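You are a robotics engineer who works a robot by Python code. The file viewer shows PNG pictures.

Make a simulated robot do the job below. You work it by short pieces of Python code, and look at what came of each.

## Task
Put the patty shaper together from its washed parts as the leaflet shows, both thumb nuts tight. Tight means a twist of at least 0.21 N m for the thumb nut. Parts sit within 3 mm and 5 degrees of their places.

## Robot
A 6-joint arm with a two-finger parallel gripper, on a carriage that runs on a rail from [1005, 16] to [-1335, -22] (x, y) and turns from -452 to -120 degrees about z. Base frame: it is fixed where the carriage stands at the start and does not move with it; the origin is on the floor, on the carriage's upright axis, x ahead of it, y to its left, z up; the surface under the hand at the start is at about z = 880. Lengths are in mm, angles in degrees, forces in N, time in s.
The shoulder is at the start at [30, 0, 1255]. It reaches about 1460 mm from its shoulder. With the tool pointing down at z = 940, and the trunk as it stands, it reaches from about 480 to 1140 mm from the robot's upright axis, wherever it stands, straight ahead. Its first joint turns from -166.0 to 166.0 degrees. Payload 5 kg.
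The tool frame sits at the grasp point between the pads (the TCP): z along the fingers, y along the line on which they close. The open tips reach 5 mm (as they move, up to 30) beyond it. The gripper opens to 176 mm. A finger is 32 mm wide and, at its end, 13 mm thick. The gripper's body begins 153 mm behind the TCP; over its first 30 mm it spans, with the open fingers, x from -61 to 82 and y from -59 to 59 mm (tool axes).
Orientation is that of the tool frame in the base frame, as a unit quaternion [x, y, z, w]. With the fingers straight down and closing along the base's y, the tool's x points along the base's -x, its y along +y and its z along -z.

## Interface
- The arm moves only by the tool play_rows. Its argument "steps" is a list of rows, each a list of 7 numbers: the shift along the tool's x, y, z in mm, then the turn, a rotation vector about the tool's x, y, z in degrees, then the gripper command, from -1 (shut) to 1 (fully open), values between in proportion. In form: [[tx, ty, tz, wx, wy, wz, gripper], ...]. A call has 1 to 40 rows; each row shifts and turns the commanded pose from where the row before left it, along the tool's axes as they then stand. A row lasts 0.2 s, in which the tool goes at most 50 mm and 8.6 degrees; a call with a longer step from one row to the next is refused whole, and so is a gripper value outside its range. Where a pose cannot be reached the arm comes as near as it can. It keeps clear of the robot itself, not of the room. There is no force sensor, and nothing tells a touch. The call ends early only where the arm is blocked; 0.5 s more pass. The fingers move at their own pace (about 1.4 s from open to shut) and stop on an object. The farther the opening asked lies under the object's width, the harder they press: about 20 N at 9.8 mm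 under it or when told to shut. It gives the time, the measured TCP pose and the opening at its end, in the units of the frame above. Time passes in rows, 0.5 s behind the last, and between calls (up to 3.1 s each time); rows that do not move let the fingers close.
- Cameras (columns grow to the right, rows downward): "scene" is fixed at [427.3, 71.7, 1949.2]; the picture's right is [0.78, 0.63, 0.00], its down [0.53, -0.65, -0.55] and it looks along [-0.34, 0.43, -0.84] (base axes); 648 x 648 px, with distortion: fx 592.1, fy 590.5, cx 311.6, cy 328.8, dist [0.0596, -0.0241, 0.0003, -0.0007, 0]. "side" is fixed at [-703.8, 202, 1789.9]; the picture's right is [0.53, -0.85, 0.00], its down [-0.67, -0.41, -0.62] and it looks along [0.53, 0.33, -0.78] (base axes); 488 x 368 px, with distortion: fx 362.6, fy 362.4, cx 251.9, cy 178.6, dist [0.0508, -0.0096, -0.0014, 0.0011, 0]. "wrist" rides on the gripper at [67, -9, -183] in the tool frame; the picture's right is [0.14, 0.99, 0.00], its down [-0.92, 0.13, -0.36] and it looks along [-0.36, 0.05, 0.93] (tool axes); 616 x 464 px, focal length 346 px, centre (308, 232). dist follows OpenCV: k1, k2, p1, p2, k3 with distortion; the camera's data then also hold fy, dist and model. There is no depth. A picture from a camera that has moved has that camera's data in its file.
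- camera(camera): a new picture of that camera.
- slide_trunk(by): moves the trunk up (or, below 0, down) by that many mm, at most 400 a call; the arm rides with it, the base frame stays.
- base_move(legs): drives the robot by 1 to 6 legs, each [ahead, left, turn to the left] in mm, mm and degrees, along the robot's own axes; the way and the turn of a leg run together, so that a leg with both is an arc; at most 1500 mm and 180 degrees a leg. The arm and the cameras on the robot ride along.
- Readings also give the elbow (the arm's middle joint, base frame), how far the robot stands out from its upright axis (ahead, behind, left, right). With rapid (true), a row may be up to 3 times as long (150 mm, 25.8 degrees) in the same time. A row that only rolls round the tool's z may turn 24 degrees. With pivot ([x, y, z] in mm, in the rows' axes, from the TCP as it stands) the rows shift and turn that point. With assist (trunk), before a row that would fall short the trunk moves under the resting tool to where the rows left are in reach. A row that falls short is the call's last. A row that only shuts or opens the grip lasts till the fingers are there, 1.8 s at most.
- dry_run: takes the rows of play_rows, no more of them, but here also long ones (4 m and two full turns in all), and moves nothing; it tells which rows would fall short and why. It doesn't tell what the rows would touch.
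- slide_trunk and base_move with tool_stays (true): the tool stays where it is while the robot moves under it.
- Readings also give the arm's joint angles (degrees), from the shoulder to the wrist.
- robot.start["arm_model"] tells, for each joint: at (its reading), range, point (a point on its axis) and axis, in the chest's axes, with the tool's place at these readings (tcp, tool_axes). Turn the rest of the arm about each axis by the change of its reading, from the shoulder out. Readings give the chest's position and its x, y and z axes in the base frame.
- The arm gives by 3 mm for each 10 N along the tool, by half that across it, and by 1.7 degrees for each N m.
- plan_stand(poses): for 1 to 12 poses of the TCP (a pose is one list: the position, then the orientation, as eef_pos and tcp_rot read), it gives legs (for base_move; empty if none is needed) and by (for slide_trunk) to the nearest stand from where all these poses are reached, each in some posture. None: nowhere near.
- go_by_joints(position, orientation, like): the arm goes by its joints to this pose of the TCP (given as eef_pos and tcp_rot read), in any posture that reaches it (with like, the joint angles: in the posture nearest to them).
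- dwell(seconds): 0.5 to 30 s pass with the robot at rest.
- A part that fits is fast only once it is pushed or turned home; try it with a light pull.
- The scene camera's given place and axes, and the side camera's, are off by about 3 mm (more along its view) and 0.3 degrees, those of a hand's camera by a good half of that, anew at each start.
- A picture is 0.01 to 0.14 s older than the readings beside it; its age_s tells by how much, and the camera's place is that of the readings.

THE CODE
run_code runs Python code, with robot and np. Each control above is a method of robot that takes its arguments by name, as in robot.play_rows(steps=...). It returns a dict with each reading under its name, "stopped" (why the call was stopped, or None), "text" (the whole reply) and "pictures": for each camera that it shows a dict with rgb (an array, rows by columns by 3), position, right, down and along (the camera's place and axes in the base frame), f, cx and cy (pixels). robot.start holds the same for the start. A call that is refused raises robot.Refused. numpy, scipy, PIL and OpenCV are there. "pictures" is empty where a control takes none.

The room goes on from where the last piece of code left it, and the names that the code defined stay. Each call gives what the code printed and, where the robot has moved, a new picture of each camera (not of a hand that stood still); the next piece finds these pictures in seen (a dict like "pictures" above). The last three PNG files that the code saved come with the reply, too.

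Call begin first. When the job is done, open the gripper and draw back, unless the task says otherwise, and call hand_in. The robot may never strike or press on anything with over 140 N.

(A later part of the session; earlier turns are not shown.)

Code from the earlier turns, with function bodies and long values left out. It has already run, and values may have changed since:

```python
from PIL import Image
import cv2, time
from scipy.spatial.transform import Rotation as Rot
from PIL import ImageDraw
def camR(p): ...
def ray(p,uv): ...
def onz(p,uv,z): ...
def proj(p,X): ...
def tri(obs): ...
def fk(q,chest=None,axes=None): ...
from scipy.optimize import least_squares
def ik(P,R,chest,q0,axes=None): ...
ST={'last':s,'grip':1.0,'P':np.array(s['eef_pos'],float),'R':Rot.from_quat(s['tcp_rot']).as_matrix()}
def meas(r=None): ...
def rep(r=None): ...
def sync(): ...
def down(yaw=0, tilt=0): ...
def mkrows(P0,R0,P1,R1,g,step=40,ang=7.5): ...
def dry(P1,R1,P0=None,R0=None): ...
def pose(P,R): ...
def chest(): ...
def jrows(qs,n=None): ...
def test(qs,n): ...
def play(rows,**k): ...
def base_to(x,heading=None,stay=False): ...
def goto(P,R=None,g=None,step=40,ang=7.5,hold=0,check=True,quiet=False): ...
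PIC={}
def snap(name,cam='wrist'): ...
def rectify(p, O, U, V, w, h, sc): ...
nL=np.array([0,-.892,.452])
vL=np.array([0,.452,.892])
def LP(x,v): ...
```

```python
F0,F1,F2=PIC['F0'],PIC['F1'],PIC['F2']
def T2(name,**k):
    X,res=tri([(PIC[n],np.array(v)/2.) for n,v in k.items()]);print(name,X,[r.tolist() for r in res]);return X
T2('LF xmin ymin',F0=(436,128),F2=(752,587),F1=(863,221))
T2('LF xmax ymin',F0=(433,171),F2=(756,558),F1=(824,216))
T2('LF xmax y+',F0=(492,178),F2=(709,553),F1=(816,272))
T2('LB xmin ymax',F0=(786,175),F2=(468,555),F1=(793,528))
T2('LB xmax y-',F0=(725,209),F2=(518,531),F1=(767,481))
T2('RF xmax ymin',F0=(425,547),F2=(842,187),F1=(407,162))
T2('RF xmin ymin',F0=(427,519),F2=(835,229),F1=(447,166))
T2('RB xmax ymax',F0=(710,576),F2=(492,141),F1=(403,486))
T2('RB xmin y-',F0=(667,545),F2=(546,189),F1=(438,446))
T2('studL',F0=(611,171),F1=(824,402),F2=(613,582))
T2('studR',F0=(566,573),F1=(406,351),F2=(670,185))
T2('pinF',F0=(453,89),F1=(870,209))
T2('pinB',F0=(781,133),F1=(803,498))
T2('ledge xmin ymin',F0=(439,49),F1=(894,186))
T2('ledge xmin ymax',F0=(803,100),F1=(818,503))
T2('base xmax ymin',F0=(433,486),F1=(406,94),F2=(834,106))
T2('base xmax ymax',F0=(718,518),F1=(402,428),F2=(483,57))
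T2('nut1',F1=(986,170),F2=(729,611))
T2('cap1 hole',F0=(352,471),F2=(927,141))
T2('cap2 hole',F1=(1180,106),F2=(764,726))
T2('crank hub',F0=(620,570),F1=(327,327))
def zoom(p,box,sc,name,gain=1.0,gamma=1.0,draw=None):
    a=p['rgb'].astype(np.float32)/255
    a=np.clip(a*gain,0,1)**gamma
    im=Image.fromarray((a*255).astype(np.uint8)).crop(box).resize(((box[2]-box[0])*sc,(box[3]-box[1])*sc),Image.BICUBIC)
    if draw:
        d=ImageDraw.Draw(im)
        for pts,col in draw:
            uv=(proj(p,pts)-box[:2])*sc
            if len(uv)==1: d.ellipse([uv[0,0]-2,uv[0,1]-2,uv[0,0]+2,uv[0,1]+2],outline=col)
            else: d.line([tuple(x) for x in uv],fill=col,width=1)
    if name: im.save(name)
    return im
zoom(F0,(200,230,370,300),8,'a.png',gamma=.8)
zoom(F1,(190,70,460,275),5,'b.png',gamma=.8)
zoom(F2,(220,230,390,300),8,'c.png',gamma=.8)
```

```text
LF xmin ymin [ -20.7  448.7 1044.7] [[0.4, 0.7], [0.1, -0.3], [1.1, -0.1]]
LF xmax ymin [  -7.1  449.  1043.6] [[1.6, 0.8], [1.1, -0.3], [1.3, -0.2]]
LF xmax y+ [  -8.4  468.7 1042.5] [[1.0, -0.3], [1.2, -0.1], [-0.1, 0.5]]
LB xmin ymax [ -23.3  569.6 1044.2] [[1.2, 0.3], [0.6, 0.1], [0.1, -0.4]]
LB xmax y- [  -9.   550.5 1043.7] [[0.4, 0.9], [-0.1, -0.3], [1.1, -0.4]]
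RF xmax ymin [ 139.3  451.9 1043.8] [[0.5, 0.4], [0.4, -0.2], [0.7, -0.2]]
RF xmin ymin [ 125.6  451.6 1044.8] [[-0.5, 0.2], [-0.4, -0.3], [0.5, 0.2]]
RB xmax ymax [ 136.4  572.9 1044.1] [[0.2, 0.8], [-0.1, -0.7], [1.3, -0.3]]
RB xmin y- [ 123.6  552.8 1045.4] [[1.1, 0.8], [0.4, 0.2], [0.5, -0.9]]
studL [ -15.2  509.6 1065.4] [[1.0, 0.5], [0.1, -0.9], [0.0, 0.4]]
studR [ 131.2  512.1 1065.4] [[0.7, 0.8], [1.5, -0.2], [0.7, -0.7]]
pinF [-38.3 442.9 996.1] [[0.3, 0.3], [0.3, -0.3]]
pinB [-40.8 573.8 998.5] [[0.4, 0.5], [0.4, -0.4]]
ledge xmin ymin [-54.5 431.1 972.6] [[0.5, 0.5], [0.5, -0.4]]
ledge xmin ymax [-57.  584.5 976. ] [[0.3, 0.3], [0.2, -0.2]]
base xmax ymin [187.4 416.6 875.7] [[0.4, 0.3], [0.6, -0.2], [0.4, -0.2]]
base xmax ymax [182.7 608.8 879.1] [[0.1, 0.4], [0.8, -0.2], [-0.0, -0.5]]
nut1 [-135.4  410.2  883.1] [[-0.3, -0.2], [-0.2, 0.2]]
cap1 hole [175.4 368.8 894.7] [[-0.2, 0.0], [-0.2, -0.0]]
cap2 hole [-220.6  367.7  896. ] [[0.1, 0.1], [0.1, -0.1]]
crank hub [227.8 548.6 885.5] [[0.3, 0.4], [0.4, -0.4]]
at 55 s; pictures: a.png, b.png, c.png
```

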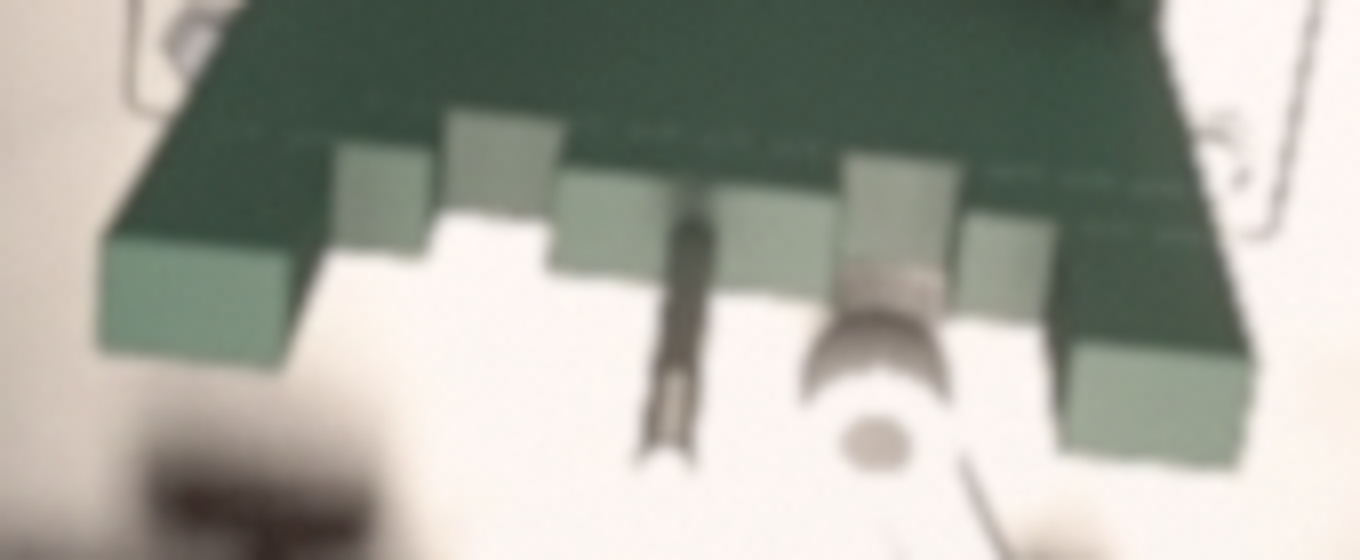

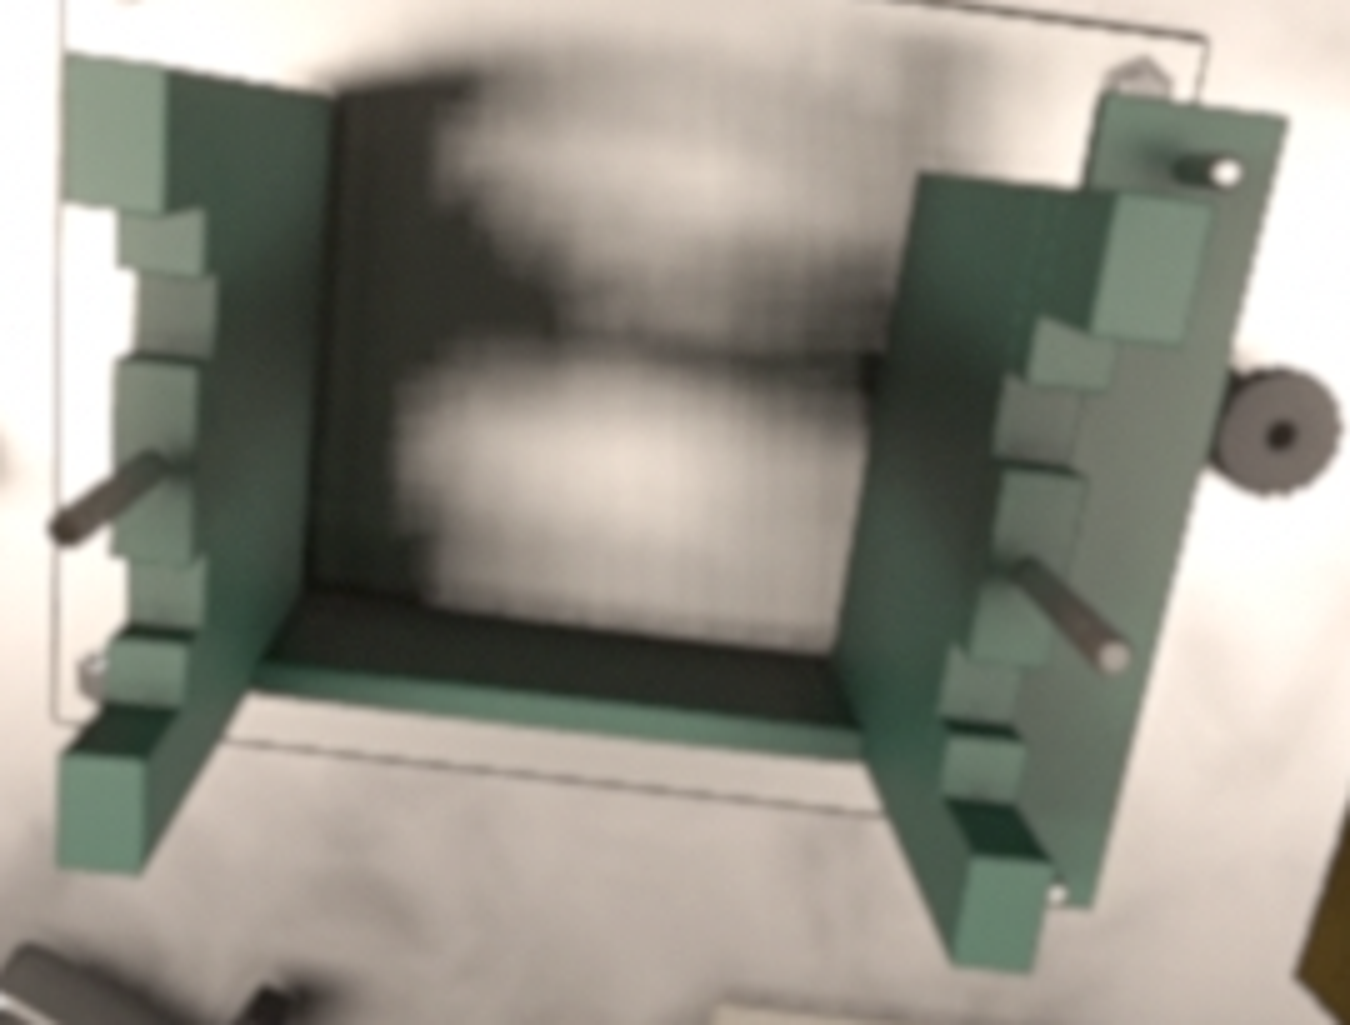

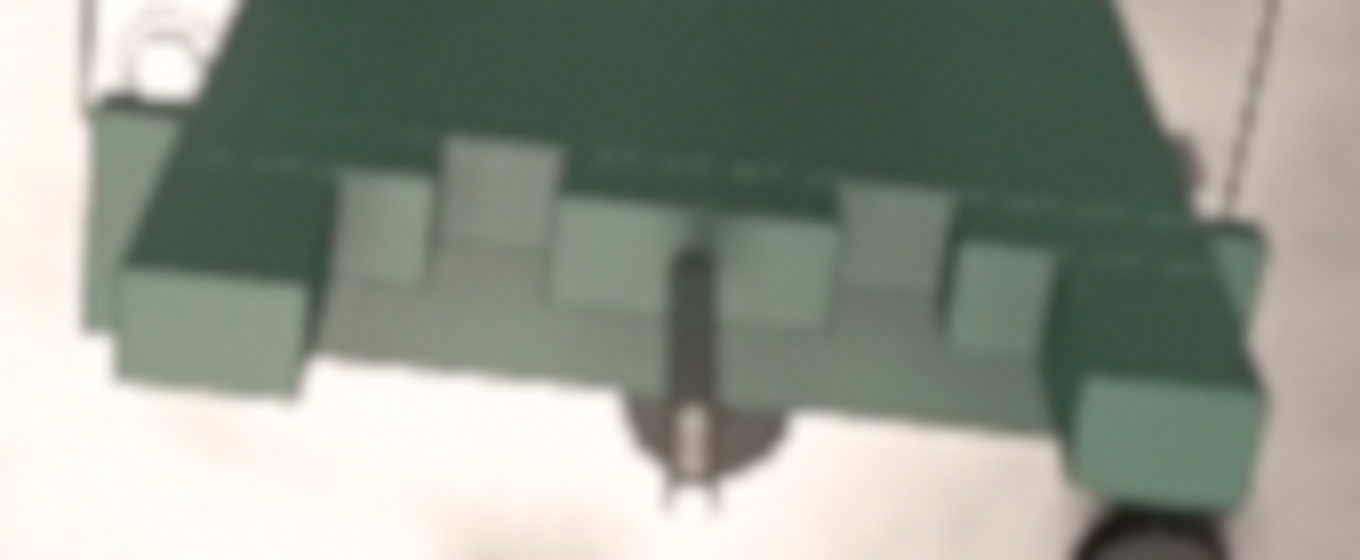

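```python
C=np.array([58,511,1020.])
def lookpose(T,yaw,tilt,d):
    R=down(yaw,tilt);al=R@np.array([-.36,.05,.93]);return np.array(T)-al*d,R
views=[(180,25,110),(135,10,170),(90,25,110),(45,-15,110),(0,22,115),(-45,5,110),(-90,15,115),(-90,-20,200)]
for i,(yw,tl,d) in enumerate(views):
    P,R=lookpose(C,yw,tl,d);P[2]=max(P[2],1115 if abs(tl)<30 else 1130)
    goto(P,R,hold=2);snap('F%d'%(i+3))
ims=[Image.fromarray(PIC['F%d'%i]['rgb']) for i in range(3,11)]
W=Image.new('RGB',(616*2,464*2))
for j in range(2):
    for i in range(4): W.paste(ims[4*j+i],(616*(i%2),464*(i//2)))
    W.save('ab'[j]+'.png')
```

```text
t 56.8 pos [ 136.3  516.5 1113.2] cmd [ 137.1  516.5 1115. ] drot [-0.11, -0.04, 0.02] open 175.7 q [28.1, 39.7, 0.0, 96.6, 16.6, 64.8, -152.0] stop None
t 58.9 pos [ 125.7  454.4 1163.8] cmd [ 126.   455.  1165.1] drot [0.02, 0.18, -0.09] open 175.7 q [29.3, 25.5, 0.0, 114.4, 15.0, 42.6, -109.6] stop None
t 60.8 pos [  63.7  432.  1113.8] cmd [  63.5  431.9 1115. ] drot [0.24, 0.11, -0.14] open 175.7 q [33.5, 22.5, 0.0, 136.4, 72.4, 22.2, -125.9] stop None
t 63.4 pos [  53.2  498.3 1127.9] cmd [  53.6  498.8 1129.1] drot [-0.07, -0.09, 0.23] open 175.7 q [17.2, 31.9, 0.0, 108.3, 1.0, 54.8, 2.9] stop None
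t 65.6 pos [ -20.5  505.6 1113.2] cmd [ -20.4  505.2 1115. ] drot [-0.16, -0.15, 0.2] open 175.7 q [-0.3, 23.2, 0.0, 132.9, -55.6, 24.8, 117.4] stop None
t 67.5 pos [  20.3  541.3 1117.5] cmd [  19.9  541.3 1118.5] drot [-0.23, 0.13, -0.08] open 175.7 q [9.5, 27.8, 0.0, 117.1, -8.2, 36.7, 108.2] stop None
t 69.7 pos [  51.1  577.4 1113.3] cmd [  52.2  578.7 1115. ] drot [0.05, 0.0, -0.0] open 175.7 q [8.5, 35.8, 0.0, 102.3, -9.8, 55.0, 153.9] stop None
t 71.5 pos [  50.5  515.6 1216.7] cmd [  48.   515.  1219.4] drot [-0.05, 0.09, -0.07] open 175.5 q [22.9, 16.3, 0.0, 124.3, 30.9, 29.2, 107.2] stop None
at 71 s; pictures: scene, wrist, side, a.png, b.png
```

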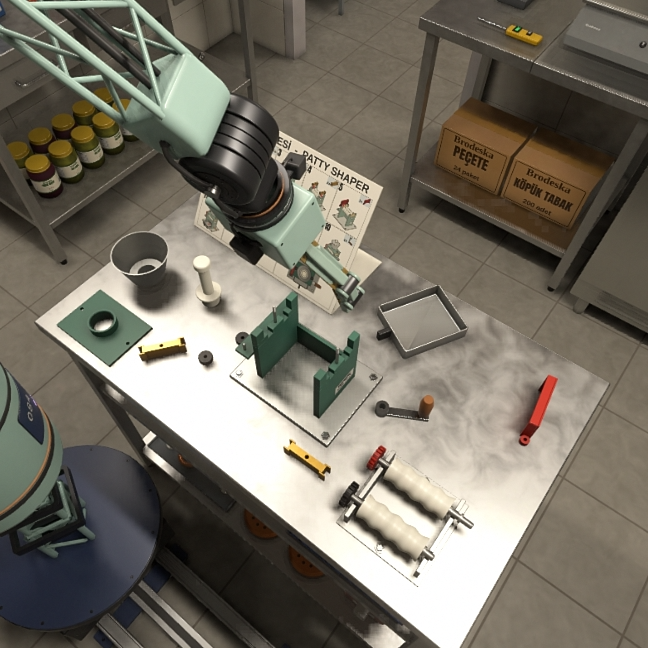

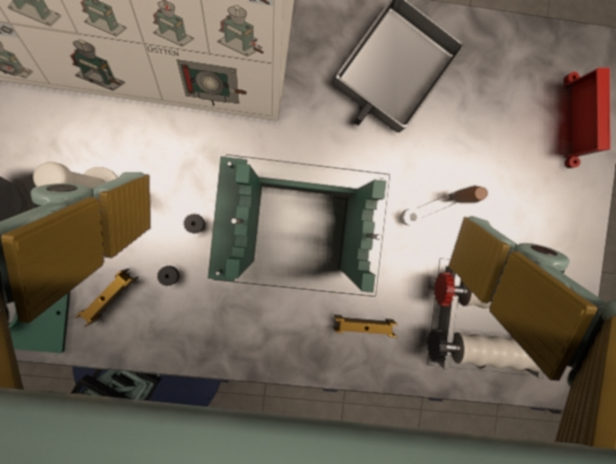

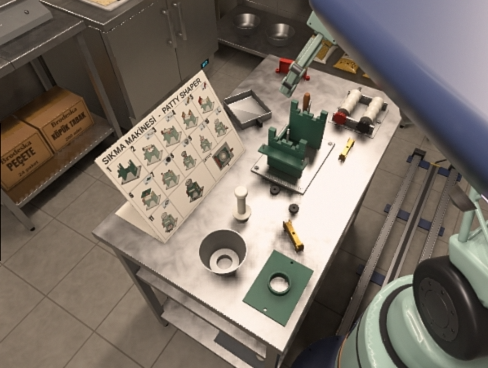

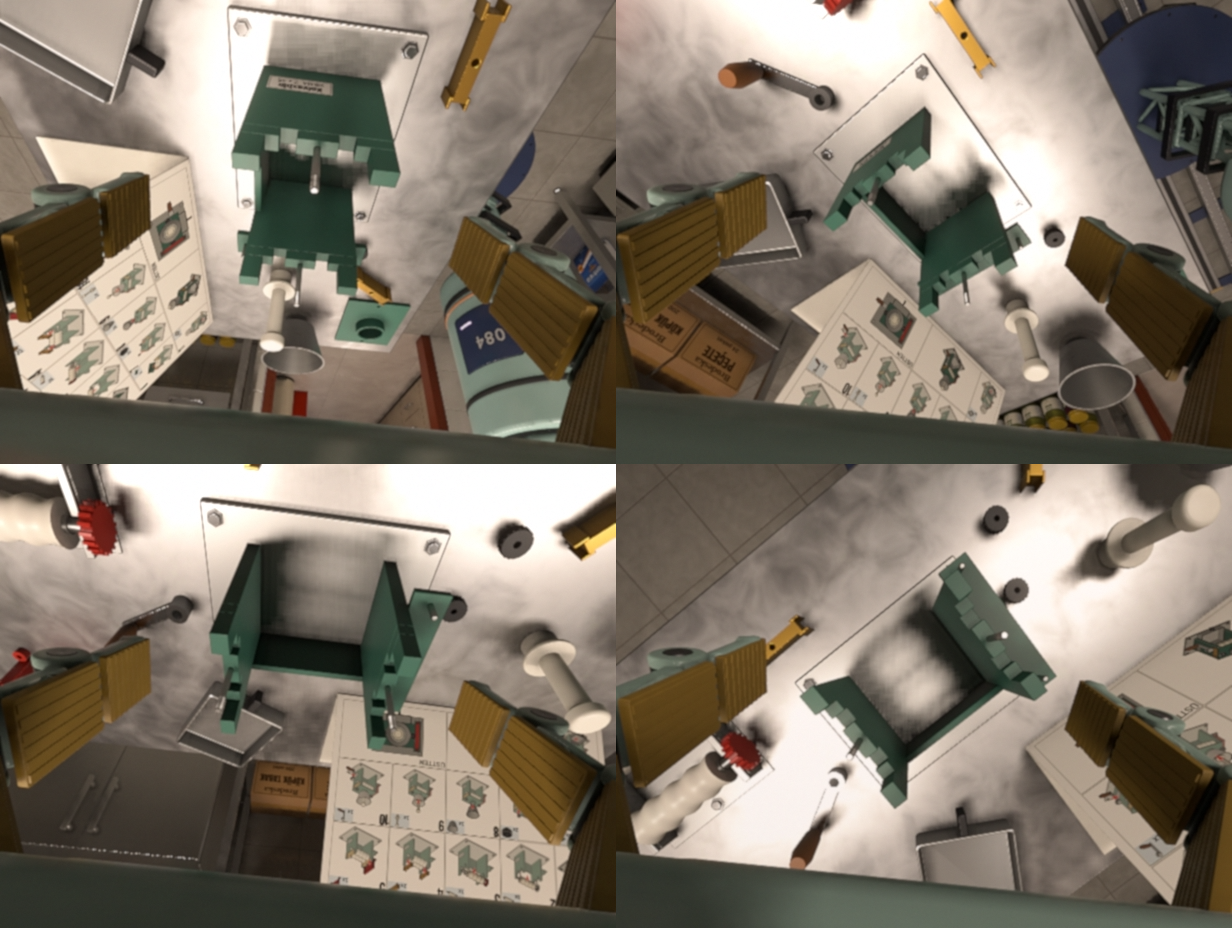

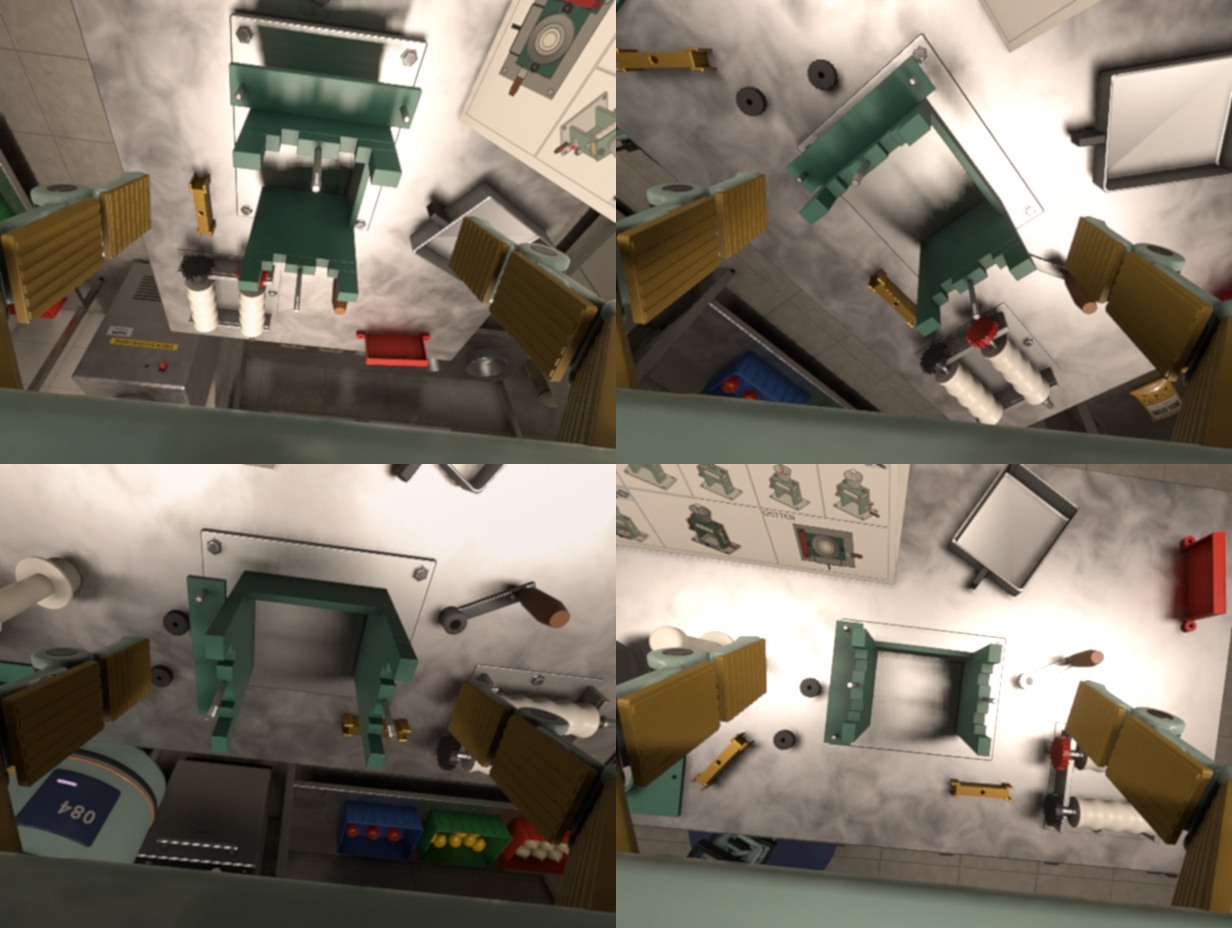

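```python
from scipy.ndimage import map_coordinates, gaussian_filter
def proj(p,X):
    X=np.atleast_2d(np.array(X,float));Xc=(X-p['position'])@camR(p).T;x=Xc[:,0]/Xc[:,2];y=Xc[:,1]/Xc[:,2]
    if 'dist' in p:
        k1,k2,p1,p2,k3=p['dist'];r2=x*x+y*y;f=1+k1*r2+k2*r2*r2+k3*r2**3
        x,y=x*f+2*p1*x*y+p2*(r2+2*x*x),y*f+p1*(r2+2*y*y)+2*p2*x*y
    return np.c_[x*p['f']+p['cx'],y*p.get('fy',p['f'])+p['cy']]
def adj(p,d):
    # shift (camera axes, mm) and turn (camera axes, deg)
    q=dict(p);Rc=camR(p);q['position']=p['position']+Rc.T@np.array(d[:3])
    Rn=Rot.from_rotvec(np.radians(d[3:6])).as_matrix().T@Rc
    q['right'],q['down'],q['along']=Rn
    if len(d)>6:
        q['f']=p['f']*(1+d[6]/100)
        if 'fy' in p:q['fy']=p['fy']*(1+d[6]/100)
    return q
def Rz(a): return Rot.from_euler('z',a,degrees=True).as_matrix()
FM=dict(x=58.,y=511.,zt=1044.,yaw=1.15,xi=66.,xo=80.,yw=60.,yp=40.,zs=1016.,zb=1003.,s0=16.5,s1=29.5,z0=880.,lx=-112.,ly=76.,lz=975.,lt=6.,bz=920.,by=52.)
def frame_model(m):
    E=[];B=[]
    for sx in(-1,1):
        xs=(sx*m['xi'],sx*m['xo'])
        prof=[(-m['yw'],m['z0']),(-m['yw'],m['zt']),(-m['yp'],m['zt']),(-m['yp'],m['zs']),(-m['s1'],m['zs']),(-m['s1'],m['zb']),(-m['s0'],m['zb']),(-m['s0'],m['zs'])]
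        prof=prof+[(-a,b) for a,b in prof[::-1]]
        for x in xs:
            for a,b in zip(prof[:-1],prof[1:]): E.append([(x,*a),(x,*b)])
        for a in prof[1:-1]: E.append([(xs[0],*a),(xs[1],*a)])
        lo,hi=min(xs),max(xs)
        B+=[[(lo,-m['yw'],m['z0']),(hi,m['yw'],m['zb'])],[(lo,-m['s0'],m['zb']-1),(hi,m['s0'],m['zs'])]]
        for sy in(-1,1):
            B.append([(lo,min(sy*m['s1'],sy*m['yw']),m['zb']-1),(hi,max(sy*m['s1'],sy*m['yw']),m['zs'])])
            B.append([(lo,min(sy*m['yp'],sy*m['yw']),m['zb']-1),(hi,max(sy*m['yp'],sy*m['yw']),m['zt'])])
        B.append([(sx*73-4,-4,m['zs']),(sx*73+4,4,1068)])
    B.append([(m['lx'],-m['ly'],m['lz']-m['lt']),(-m['xo'],m['ly'],m['lz'])])
    E+=[[(m['lx'],-m['ly'],m['lz']),(m['lx'],m['ly'],m['lz'])],[(m['lx'],-m['ly'],m['lz']),(-m['xo'],-m['ly'],m['lz'])],[(m['lx'],m['ly'],m['lz']),(-m['xo'],m['ly'],m['lz'])]]
    B.append([(-m['xi'],m['by'],m['z0']),(m['xi'],m['yw'],m['bz'])])
    return np.array(E,float),np.array(B,float),Rz(m['yaw']),np.array([m['x'],m['y'],0])
def visible(Xl,cl,B,eps=0.6):
    if len(B)==0: return np.ones(len(Xl),bool)
    d=cl-Xl;lo=B[:,0]+eps*.3;hi=B[:,1]-eps*.3
    with np.errstate(divide='ignore',invalid='ignore'):
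        t0=(lo[None]-Xl[:,None])/d[:,None];t1=(hi[None]-Xl[:,None])/d[:,None]
    tn=np.minimum(t0,t1).max(2);tf=np.maximum(t0,t1).min(2)
    return ~((tf>np.maximum(tn,0))&(tn<1)).any(1)
FMASK=np.zeros((464,616),np.uint8)
cv2.fillPoly(FMASK,[np.array([(0,215),(25,178),(150,165),(156,235),(110,270),(30,330),(25,382),(0,382)]),np.array([(443,262),(460,208),(570,240),(616,290),(616,464),(550,440),(548,385)]),np.array([(0,382),(616,442),(616,464),(0,464)])],1)
def edge_obs(p,Xw,Tw,w,mask=None,thr=3.):
    uv=proj(p,Xw);t=proj(p,Xw+Tw*.2)-uv;L=np.linalg.norm(t,axis=1);t/=L[:,None]+1e-9;n=np.c_[-t[:,1],t[:,0]]
    H,Wd=p['rgb'].shape[:2]
    ok=(uv[:,0]>w+2)&(uv[:,0]<Wd-w-2)&(uv[:,1]>w+2)&(uv[:,1]<H-w-2)&(L>.04)
    if mask is not None:
        ii=np.clip(uv.astype(int),0,[Wd-1,H-1]);ok&=mask[ii[:,1],ii[:,0]]==0
    ss=np.arange(-w-.5,w+.51,.25);prof=0
    if '_f' not in p: p['_f']=gaussian_filter(p['rgb'].astype(np.float32),(.5,.5,0))
    for o in(-1,0,1):
        Q=uv[:,None]+n[:,None]*ss[None,:,None]+t[:,None]*o-.5
        prof=prof+np.stack([map_coordinates(p['_f'][...,c],[Q[...,1],Q[...,0]],order=1,mode='nearest') for c in range(3)],-1)/3
    g=np.linalg.norm(prof[:,4:]-prof[:,:-4],axis=2);sm=ss[2:-2]
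    g=gaussian_filter(g,(0,1.2),mode='nearest')
    k=g.argmax(1);ok&=(k>0)&(k<len(sm)-1);k=np.clip(k,1,len(sm)-2);i=np.arange(len(k))
    a,b,c=g[i,k-1],g[i,k],g[i,k+1];off=sm[k]+.25*.5*(a-c)/np.minimum(a-2*b+c,-1e-6)
    ok&=b>thr
    return ok,uv+n*off[:,None],n
def samples(E,sp=3.,margin=1.5):
    I=[];T=[]
    for i,(a,b) in enumerate(E):
        L=np.linalg.norm(b-a)
        if L<=2*margin: I.append(i);T.append(.5);continue
        n=max(1,int((L-2*margin)/sp))
        for t in (margin+(np.arange(n)+.5)/n*(L-2*margin))/L: I.append(i);T.append(t)
    return np.array(I),np.array(T)
def gather(model,m,cams,w,masks=None,sp=3.,thr=3.):
    E,B,R,O=model(m);I,T=samples(E,sp);Xl=E[I,0]+(E[I,1]-E[I,0])*T[:,None];Tl=E[I,1]-E[I,0];Tl/=np.linalg.norm(Tl,axis=1)[:,None]
    out=[]
    for j,p in enumerate(cams):
        v=visible(Xl,R.T@(p['position']-O),B)
        ok,uv,n=edge_obs(p,Xl@R.T+O,Tl@R.T,w,masks[j] if masks else None,thr);ok&=v
        out.append((I[ok],T[ok],uv[ok],n[ok]))
    return out
def resid(model,m,cams,obs):
    E,B,R,O=model(m);r=[]
    for p,(I,T,uv,n) in zip(cams,obs):
        X=(E[I,0]+(E[I,1]-E[I,0])*T[:,None])@R.T+O
        r.append(((proj(p,X)-uv)*n).sum(1) if len(I) else np.zeros(0))
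    return r
def overlay(p,model,m,box,sc,name=None,gamma=.8,extra=[]):
    E,B,R,O=model(m);I,T=samples(E,.8,.1);Xl=E[I,0]+(E[I,1]-E[I,0])*T[:,None];v=visible(Xl,R.T@(p['position']-O),B)
    im=zoom(p,box,sc,None,gamma=gamma,draw=extra);d=ImageDraw.Draw(im)
    for u in (proj(p,Xl[v]@R.T+O)-box[:2])*sc: d.ellipse([u[0]-.6,u[1]-.6,u[0]+.6,u[1]+.6],fill=(255,0,255))
    if name: im.save(name)
    return im
overlay(PIC['F3'],frame_model,FM,(210,50,430,320),4,'a.png');overlay(PIC['F7'],frame_model,FM,(210,50,430,320),4,'b.png');overlay(PIC['F9'],frame_model,FM,(180,50,450,320),4,'c.png')
```

```text
at 71 s; pictures: a.png, b.png, c.png
```

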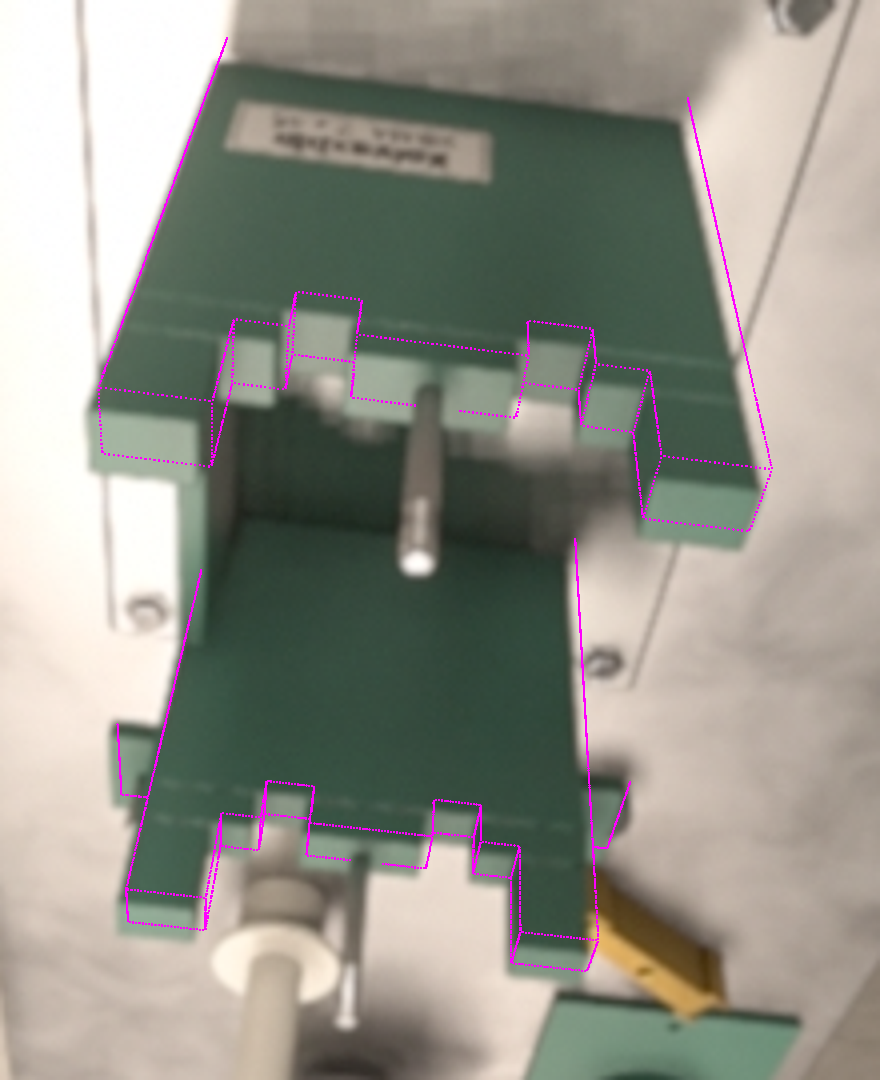

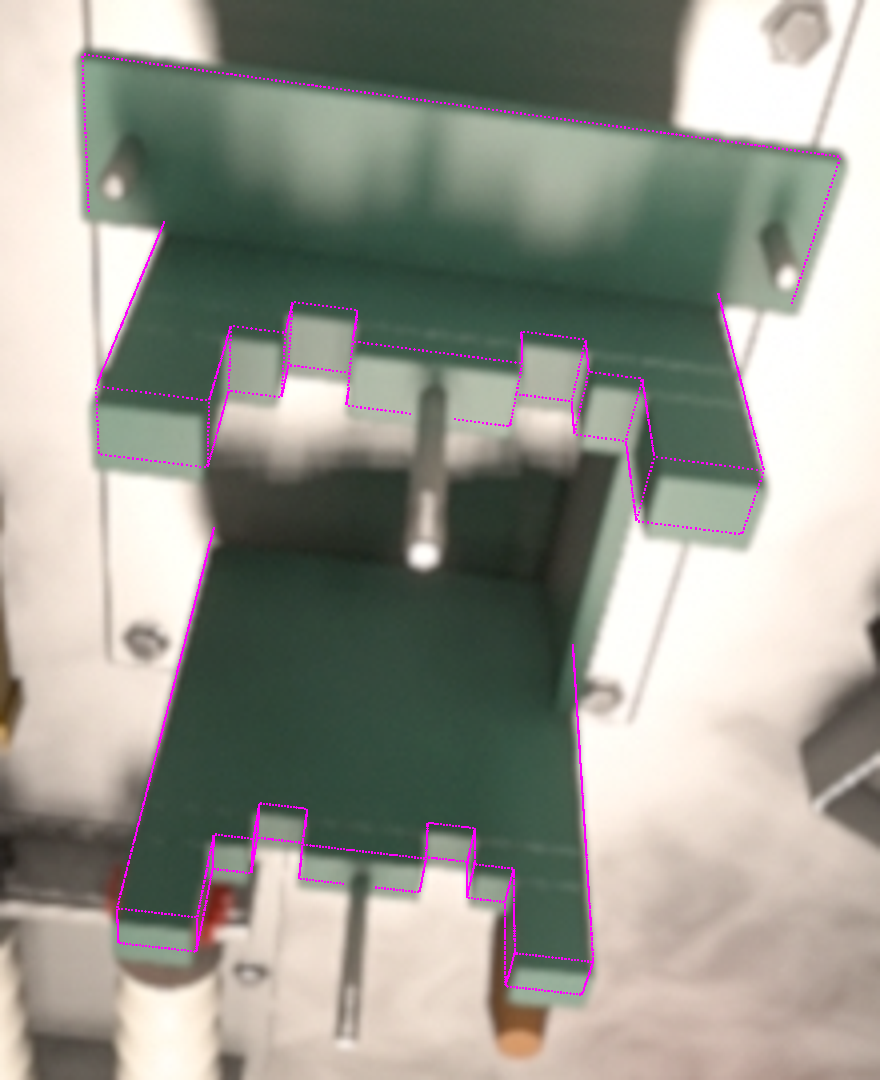

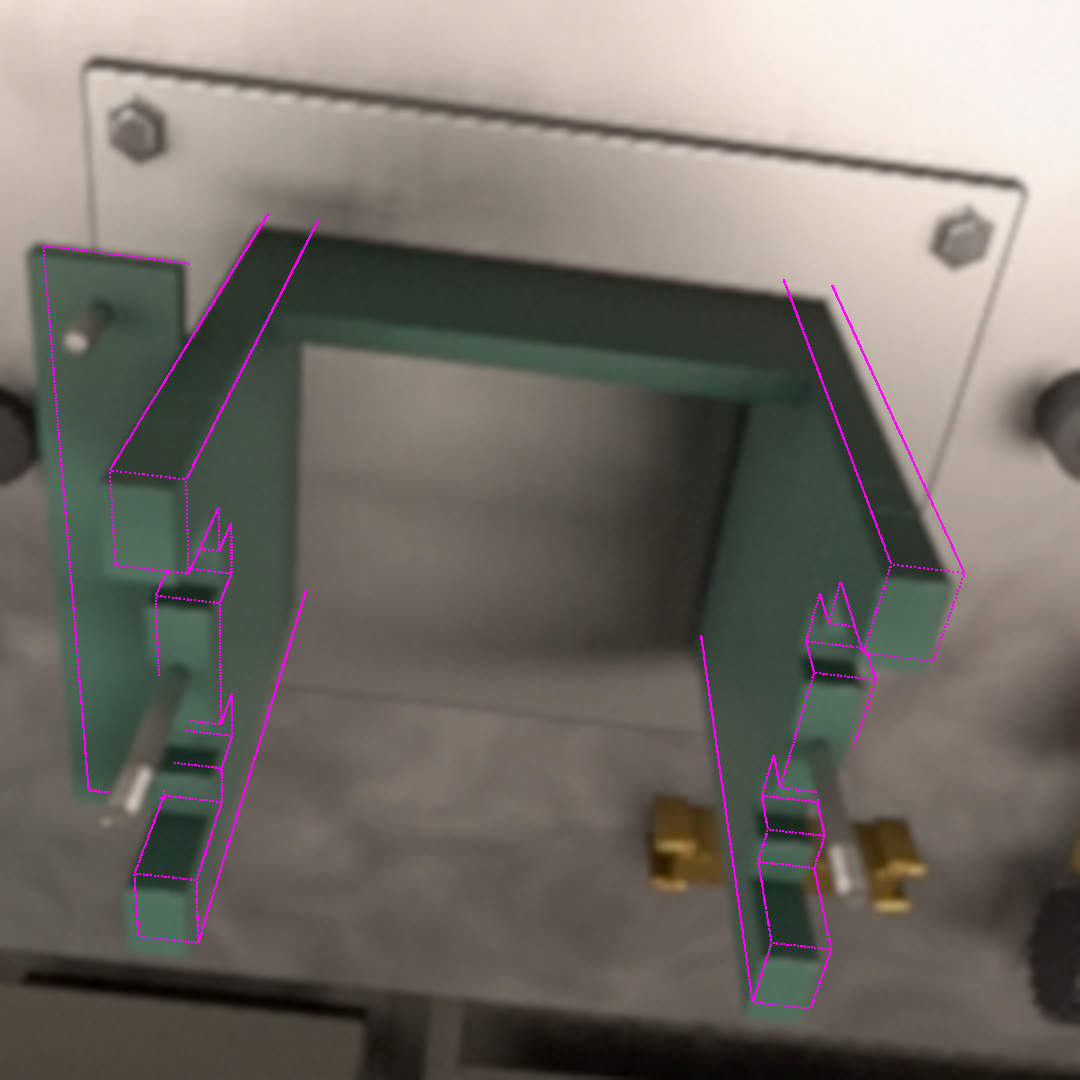

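```python
names=['F%d'%i for i in range(11)]
raw=[PIC[n] for n in names]
keys=['x','y','zt','yaw','xi','xo','yw','yp','zs','zb','s0','s1','lx','ly','lz']
FM.update(zt=1048,zs=1019,zb=1006,z0=892,lz=977)
HE=np.zeros(7);PV=np.zeros((len(raw),6))
def unpack(x):
    m=dict(FM);m.update(zip(keys,x[:len(keys)]));he=x[len(keys):len(keys)+7];pv=x[len(keys)+7:].reshape(-1,6)
    return m,he,pv,[adj(adj(p,he),d) for p,d in zip(raw,pv)]
x=np.r_[[FM[k] for k in keys],HE,PV.ravel()]
t0=time.time()
for w in (5,3,2,1.5):
    m,he,pv,cams=unpack(x)
    obs=gather(frame_model,m,cams,w,[FMASK]*len(cams))
    def f(x):
        m,he,pv,cams=unpack(x);r=np.concatenate(resid(frame_model,m,cams,obs))
        s_=w/4;r=np.sign(r)*np.sqrt(np.log1p((r/s_)**2))*s_/.8
        return np.r_[r,he[:3]/1.7,he[3:6]/.17,he[6]/.3,(pv[:,:3]/.5).ravel(),(pv[:,3:]/.1).ravel()]
    x=least_squares(f,x,max_nfev=12).x
    m,he,pv,cams=unpack(x);r=np.concatenate(resid(frame_model,m,cams,obs));print(w,len(r),np.median(abs(r)),time.time()-t0)
print({k:round(m[k],2) for k in keys});print(np.round(he,2).tolist());print(np.round(pv,2).tolist())
for p,c,n in zip(raw,cams,names):
    P,R=p['tcp'];print(n,np.round(R.T@(c['position']-P),2).tolist(),np.round(Rot.from_matrix((camR(c)@R).T).as_rotvec(degrees=True),2).tolist(), '| given',np.round(R.T@(p['position']-P),2).tolist())
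overlay(cams[3],frame_model,m,(210,50,430,320),4,'a.png');overlay(cams[9],frame_model,m,(180,50,450,320),4,'c.png')
```

```text
5 5231 0.24885530425073382 5.997040033340454
3 5109 0.2150029080748115 11.572287559509277
2 4959 0.18932870672709237 17.114115476608276
1.5 4899 0.1769845544318556 23.435819149017334
{'x': np.float64(57.11), 'y': np.float64(511.14), 'zt': np.float64(1048.64), 'yaw': np.float64(1.0), 'xi': np.float64(65.54), 'xo': np.float64(78.83), 'yw': np.float64(59.51), 'yp': np.float64(40.48), 'zs': np.float64(1019.85), 'zb': np.float64(1007.35), 's0': np.float64(16.13), 's1': np.float64(29.98), 'lx': np.float64(-112.11), 'ly': np.float64(76.0), 'lz': np.float64(980.24)}
[0.55, -0.27, 1.4, -0.14, 0.02, 0.1, -0.36]
[[0.22, -0.28, -0.42, -0.03, -0.03, 0.03], [0.19, 0.15, 0.39, -0.09, 0.06, -0.03], [-0.43, 0.48, -0.56, -0.13, -0.07, -0.0], [0.5, 0.13, -0.2, 0.05, 0.04, -0.01], [-0.25, 0.2, 0.08, -0.08, 0.01, 0.06], [-0.35, 0.18, -0.08, 0.01, -0.0, 0.0], [0.07, -0.41, 0.15, 0.02, 0.02, 0.03], [-0.39, -0.64, 0.71, 0.1, -0.01, -0.06], [0.16, 0.37, 0.37, -0.01, 0.01, -0.0], [0.3, -0.29, 0.11, 0.1, 0.03, -0.0], [0.03, 0.09, -0.44, 0.02, -0.04, 0.02]]
F0 [66.3, -8.36, -183.33] [-17.6, -15.17, 81.03] | given [66.04, -9.1, -184.44]
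F1 [66.34, -8.73, -182.71] [-17.64, -15.17, 81.12] | given [66.77, -9.55, -184.42]
F2 [67.19, -8.74, -182.44] [-17.75, -15.38, 80.98] | given [67.67, -8.93, -183.14]
F3 [68.77, -8.79, -183.93] [-17.67, -15.25, 81.18] | given [68.94, -9.87, -185.09]
F4 [67.8, -9.64, -182.5] [-17.61, -15.4, 81.2] | given [68.23, -10.01, -183.91]
F5 [66.79, -9.21, -182.43] [-17.58, -15.21, 81.14] | given [67.15, -9.47, -183.7]
F6 [65.1, -8.26, -183.6] [-17.57, -15.17, 81.18] | given [64.94, -8.87, -185.29]
F7 [65.98, -8.68, -183.42] [-17.55, -15.22, 81.16] | given [65.88, -8.84, -185.71]
F8 [67.02, -8.79, -182.34] [-17.67, -15.29, 81.09] | given [67.65, -9.6, -183.95]
F9 [67.83, -7.15, -183.44] [-17.54, -15.11, 81.08] | given [67.74, -8.0, -185.05]
F10 [67.23, -9.32, -183.1] [-17.63, -15.34, 81.04] | given [67.33, -9.92, -184.06]
at 71 s; pictures: a.png, c.png
```

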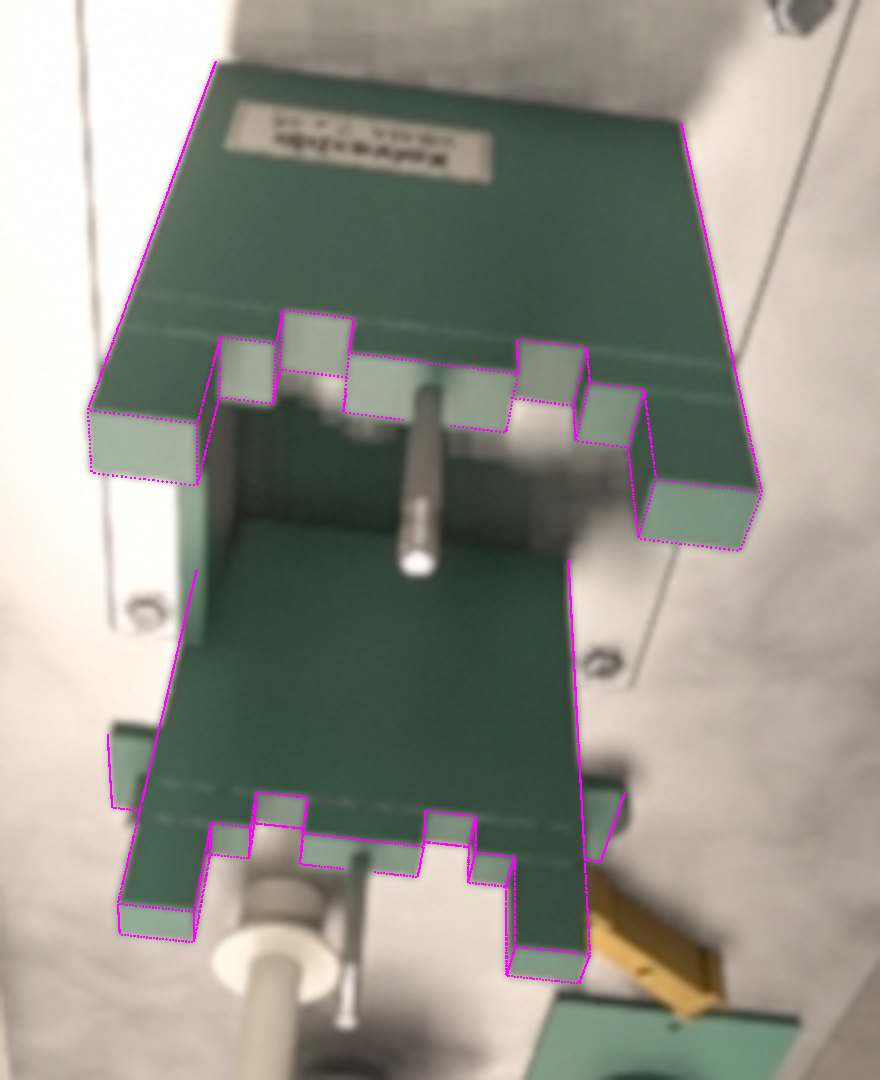

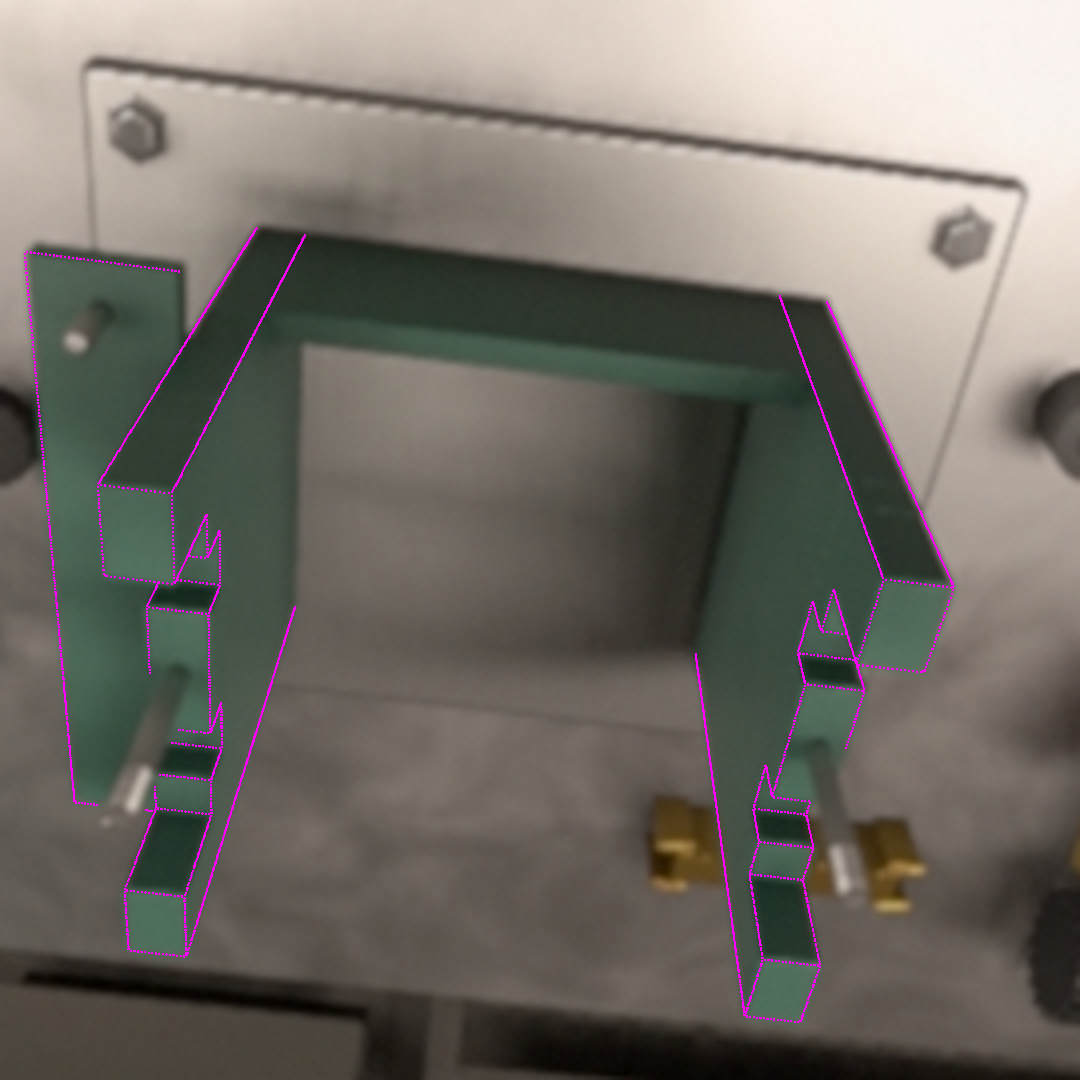

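```python
FM=dict(m);HE=he.copy()
CAM={n:c for n,c in zip(names,cams)}
def T3(name,**k):
    X,res=tri([(CAM[n],np.array(v,float)) for n,v in k.items()]);print(name,X,'local',np.round(loc(X),2),[r.tolist() for r in res]);return X
def loc(X): return (np.array(X)-[FM['x'],FM['y'],0])@Rz(FM['yaw'])
def wor(X): return np.array(X,float)@Rz(FM['yaw']).T+[FM['x'],FM['y'],0]
def ray(p,uv):
    x=(uv[0]-p['cx'])/p['f'];y=(uv[1]-p['cy'])/p.get('fy',p['f'])
    if 'dist' in p: x,y=cv2.undistortPoints(np.array([[[x,y]]],float),np.eye(3),np.array(p['dist'],float))[0,0]
    v=camR(p).T@np.array([x,y,1.]); return np.array(p['position'],float),v/np.linalg.norm(v)
h=lambda u,v:(u/2,v/2)
T3('studL',F0=h(611,171),F1=h(824,402),F3=(210+346/4,50+1021/4),F7=(210+423/4,50+554/4))
T3('studR',F1=h(406,351),F2=h(670,185),F3=(210+416/4,50+562/4),F7=(210+346/4,50+1040/4))
T3('pinF',F0=h(453,89),F1=h(870,209),F7=(210+114/4,50+186/4))
T3('pinB',F0=h(781,133),F1=h(803,498),F7=(210+786/4,50+276/4),F9=(180+75/4,50+342/4))
T3('base xmax ymin',F0=h(433,486),F1=h(406,94),F2=h(834,106),F3=(428,35))
T3('base xmax ymax',F0=h(718,518),F1=h(402,428),F2=h(483,57),F9=(180+1026/4,50+190/4))
T3('nut1',F1=h(986,170),F2=h(729,611),F5=(517,540-464))
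T3('nut2',F1=h(892,314),F8=(821-616,74),F6=(1016-616,589-464))
T3('cap1 hole',F0=h(352,471),F2=h(927,141),F3=(475,63))
def fitcam(p,ws=(6,4,2.5,1.5),prior=(3,.3),mask=None,model=frame_model,m=None,d0=None):
    m=m or FM;d=np.zeros(6) if d0 is None else np.array(d0)
    for w in ws:
        obs=gather(model,m,[adj(p,d)],w,[mask],sp=3)
        def f(d):
            r=resid(model,m,[adj(p,d)],obs)[0];s_=w/4;r=np.sign(r)*np.sqrt(np.log1p((r/s_)**2))*s_/.8
            return np.r_[r,d[:3]/prior[0],d[3:]/prior[1]]
        d=least_squares(f,d).x
    r=resid(model,m,[adj(p,d)],obs)[0]
    return d,len(r),np.median(abs(r))
SC=seen['scene'];SD=seen['side']
dS,n,e=fitcam(SC);print(np.round(dS,2),n,e)
dD,n,e=fitcam(SD,ws=(3,2,1.5));print(np.round(dD,2),n,e)
overlay(adj(SC,dS),frame_model,FM,(220,280,400,450),6,'a.png');overlay(adj(SD,dD),frame_model,FM,(245,90,345,200),8,'b.png')
p=PIC['F9'];W=Image.new('RGB',(1280,800));W.paste(zoom(PIC['F2'],(90,165,170,265),8,None),(0,0));W.paste(zoom(PIC['F2'],(440,208,520,308),8,None),(640,0));W.save('c.png')
```

```text
studL [ -14.9  509.9 1071. ] local [ -72.    0. 1071.] [[-0.1, 0.4], [0.6, 0.2], [0.1, -0.2], [0.1, 0.1]]
studR [ 129.2  512.5 1070.4] local [  72.1    0.1 1070.5] [[0.2, 0.8], [0.2, 0.2], [0.6, -0.3], [-0.0, 0.1]]
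pinF [-38.1 444.4 999.4] local [-96.4 -65.  999.4] [[-0.1, -0.2], [-0.1, -0.1], [0.1, 0.1]]
pinB [-40.8 574.6 999.9] local [-96.7  65.1 999.9] [[0.6, -0.3], [-0.6, -0.4], [0.1, -0.2], [-0.2, 0.5]]
base xmax ymin [183.  419.3 886.5] local [124.3 -94.  886.5] [[0.2, 0.2], [0.1, -0.0], [-0.1, 0.5], [0.3, -0.2]]
base xmax ymax [179.6 607.3 887.6] local [124.2  94.  887.6] [[-0.2, 0.2], [0.2, -0.1], [-0.5, -0.4], [-0.4, 0.0]]
nut1 [-133.7  411.9  889.1] local [-192.6  -95.9  889.1] [[-0.5, -0.8], [-0.3, -0.6], [1.4, 0.7]]
nut2 [-103.5  494.4  893.2] local [-160.9  -13.9  893.2] [[0.1, -0.9], [-0.4, 0.1], [0.6, 0.9]]
cap1 hole [171.3 373.  905.5] local [ 111.8 -140.1  905.5] [[-0.2, 0.3], [-0.8, 0.6], [0.6, -0.2]]
[ 0.9  1.5 -1.3 -0.1 -0.1 -0.1] 548 0.12829328554260105
[ 0.1  0.6  2.1 -0.  -0.1  0.1] 511 0.15927979553683758
at 71 s; pictures: a.png, b.png, c.png
```

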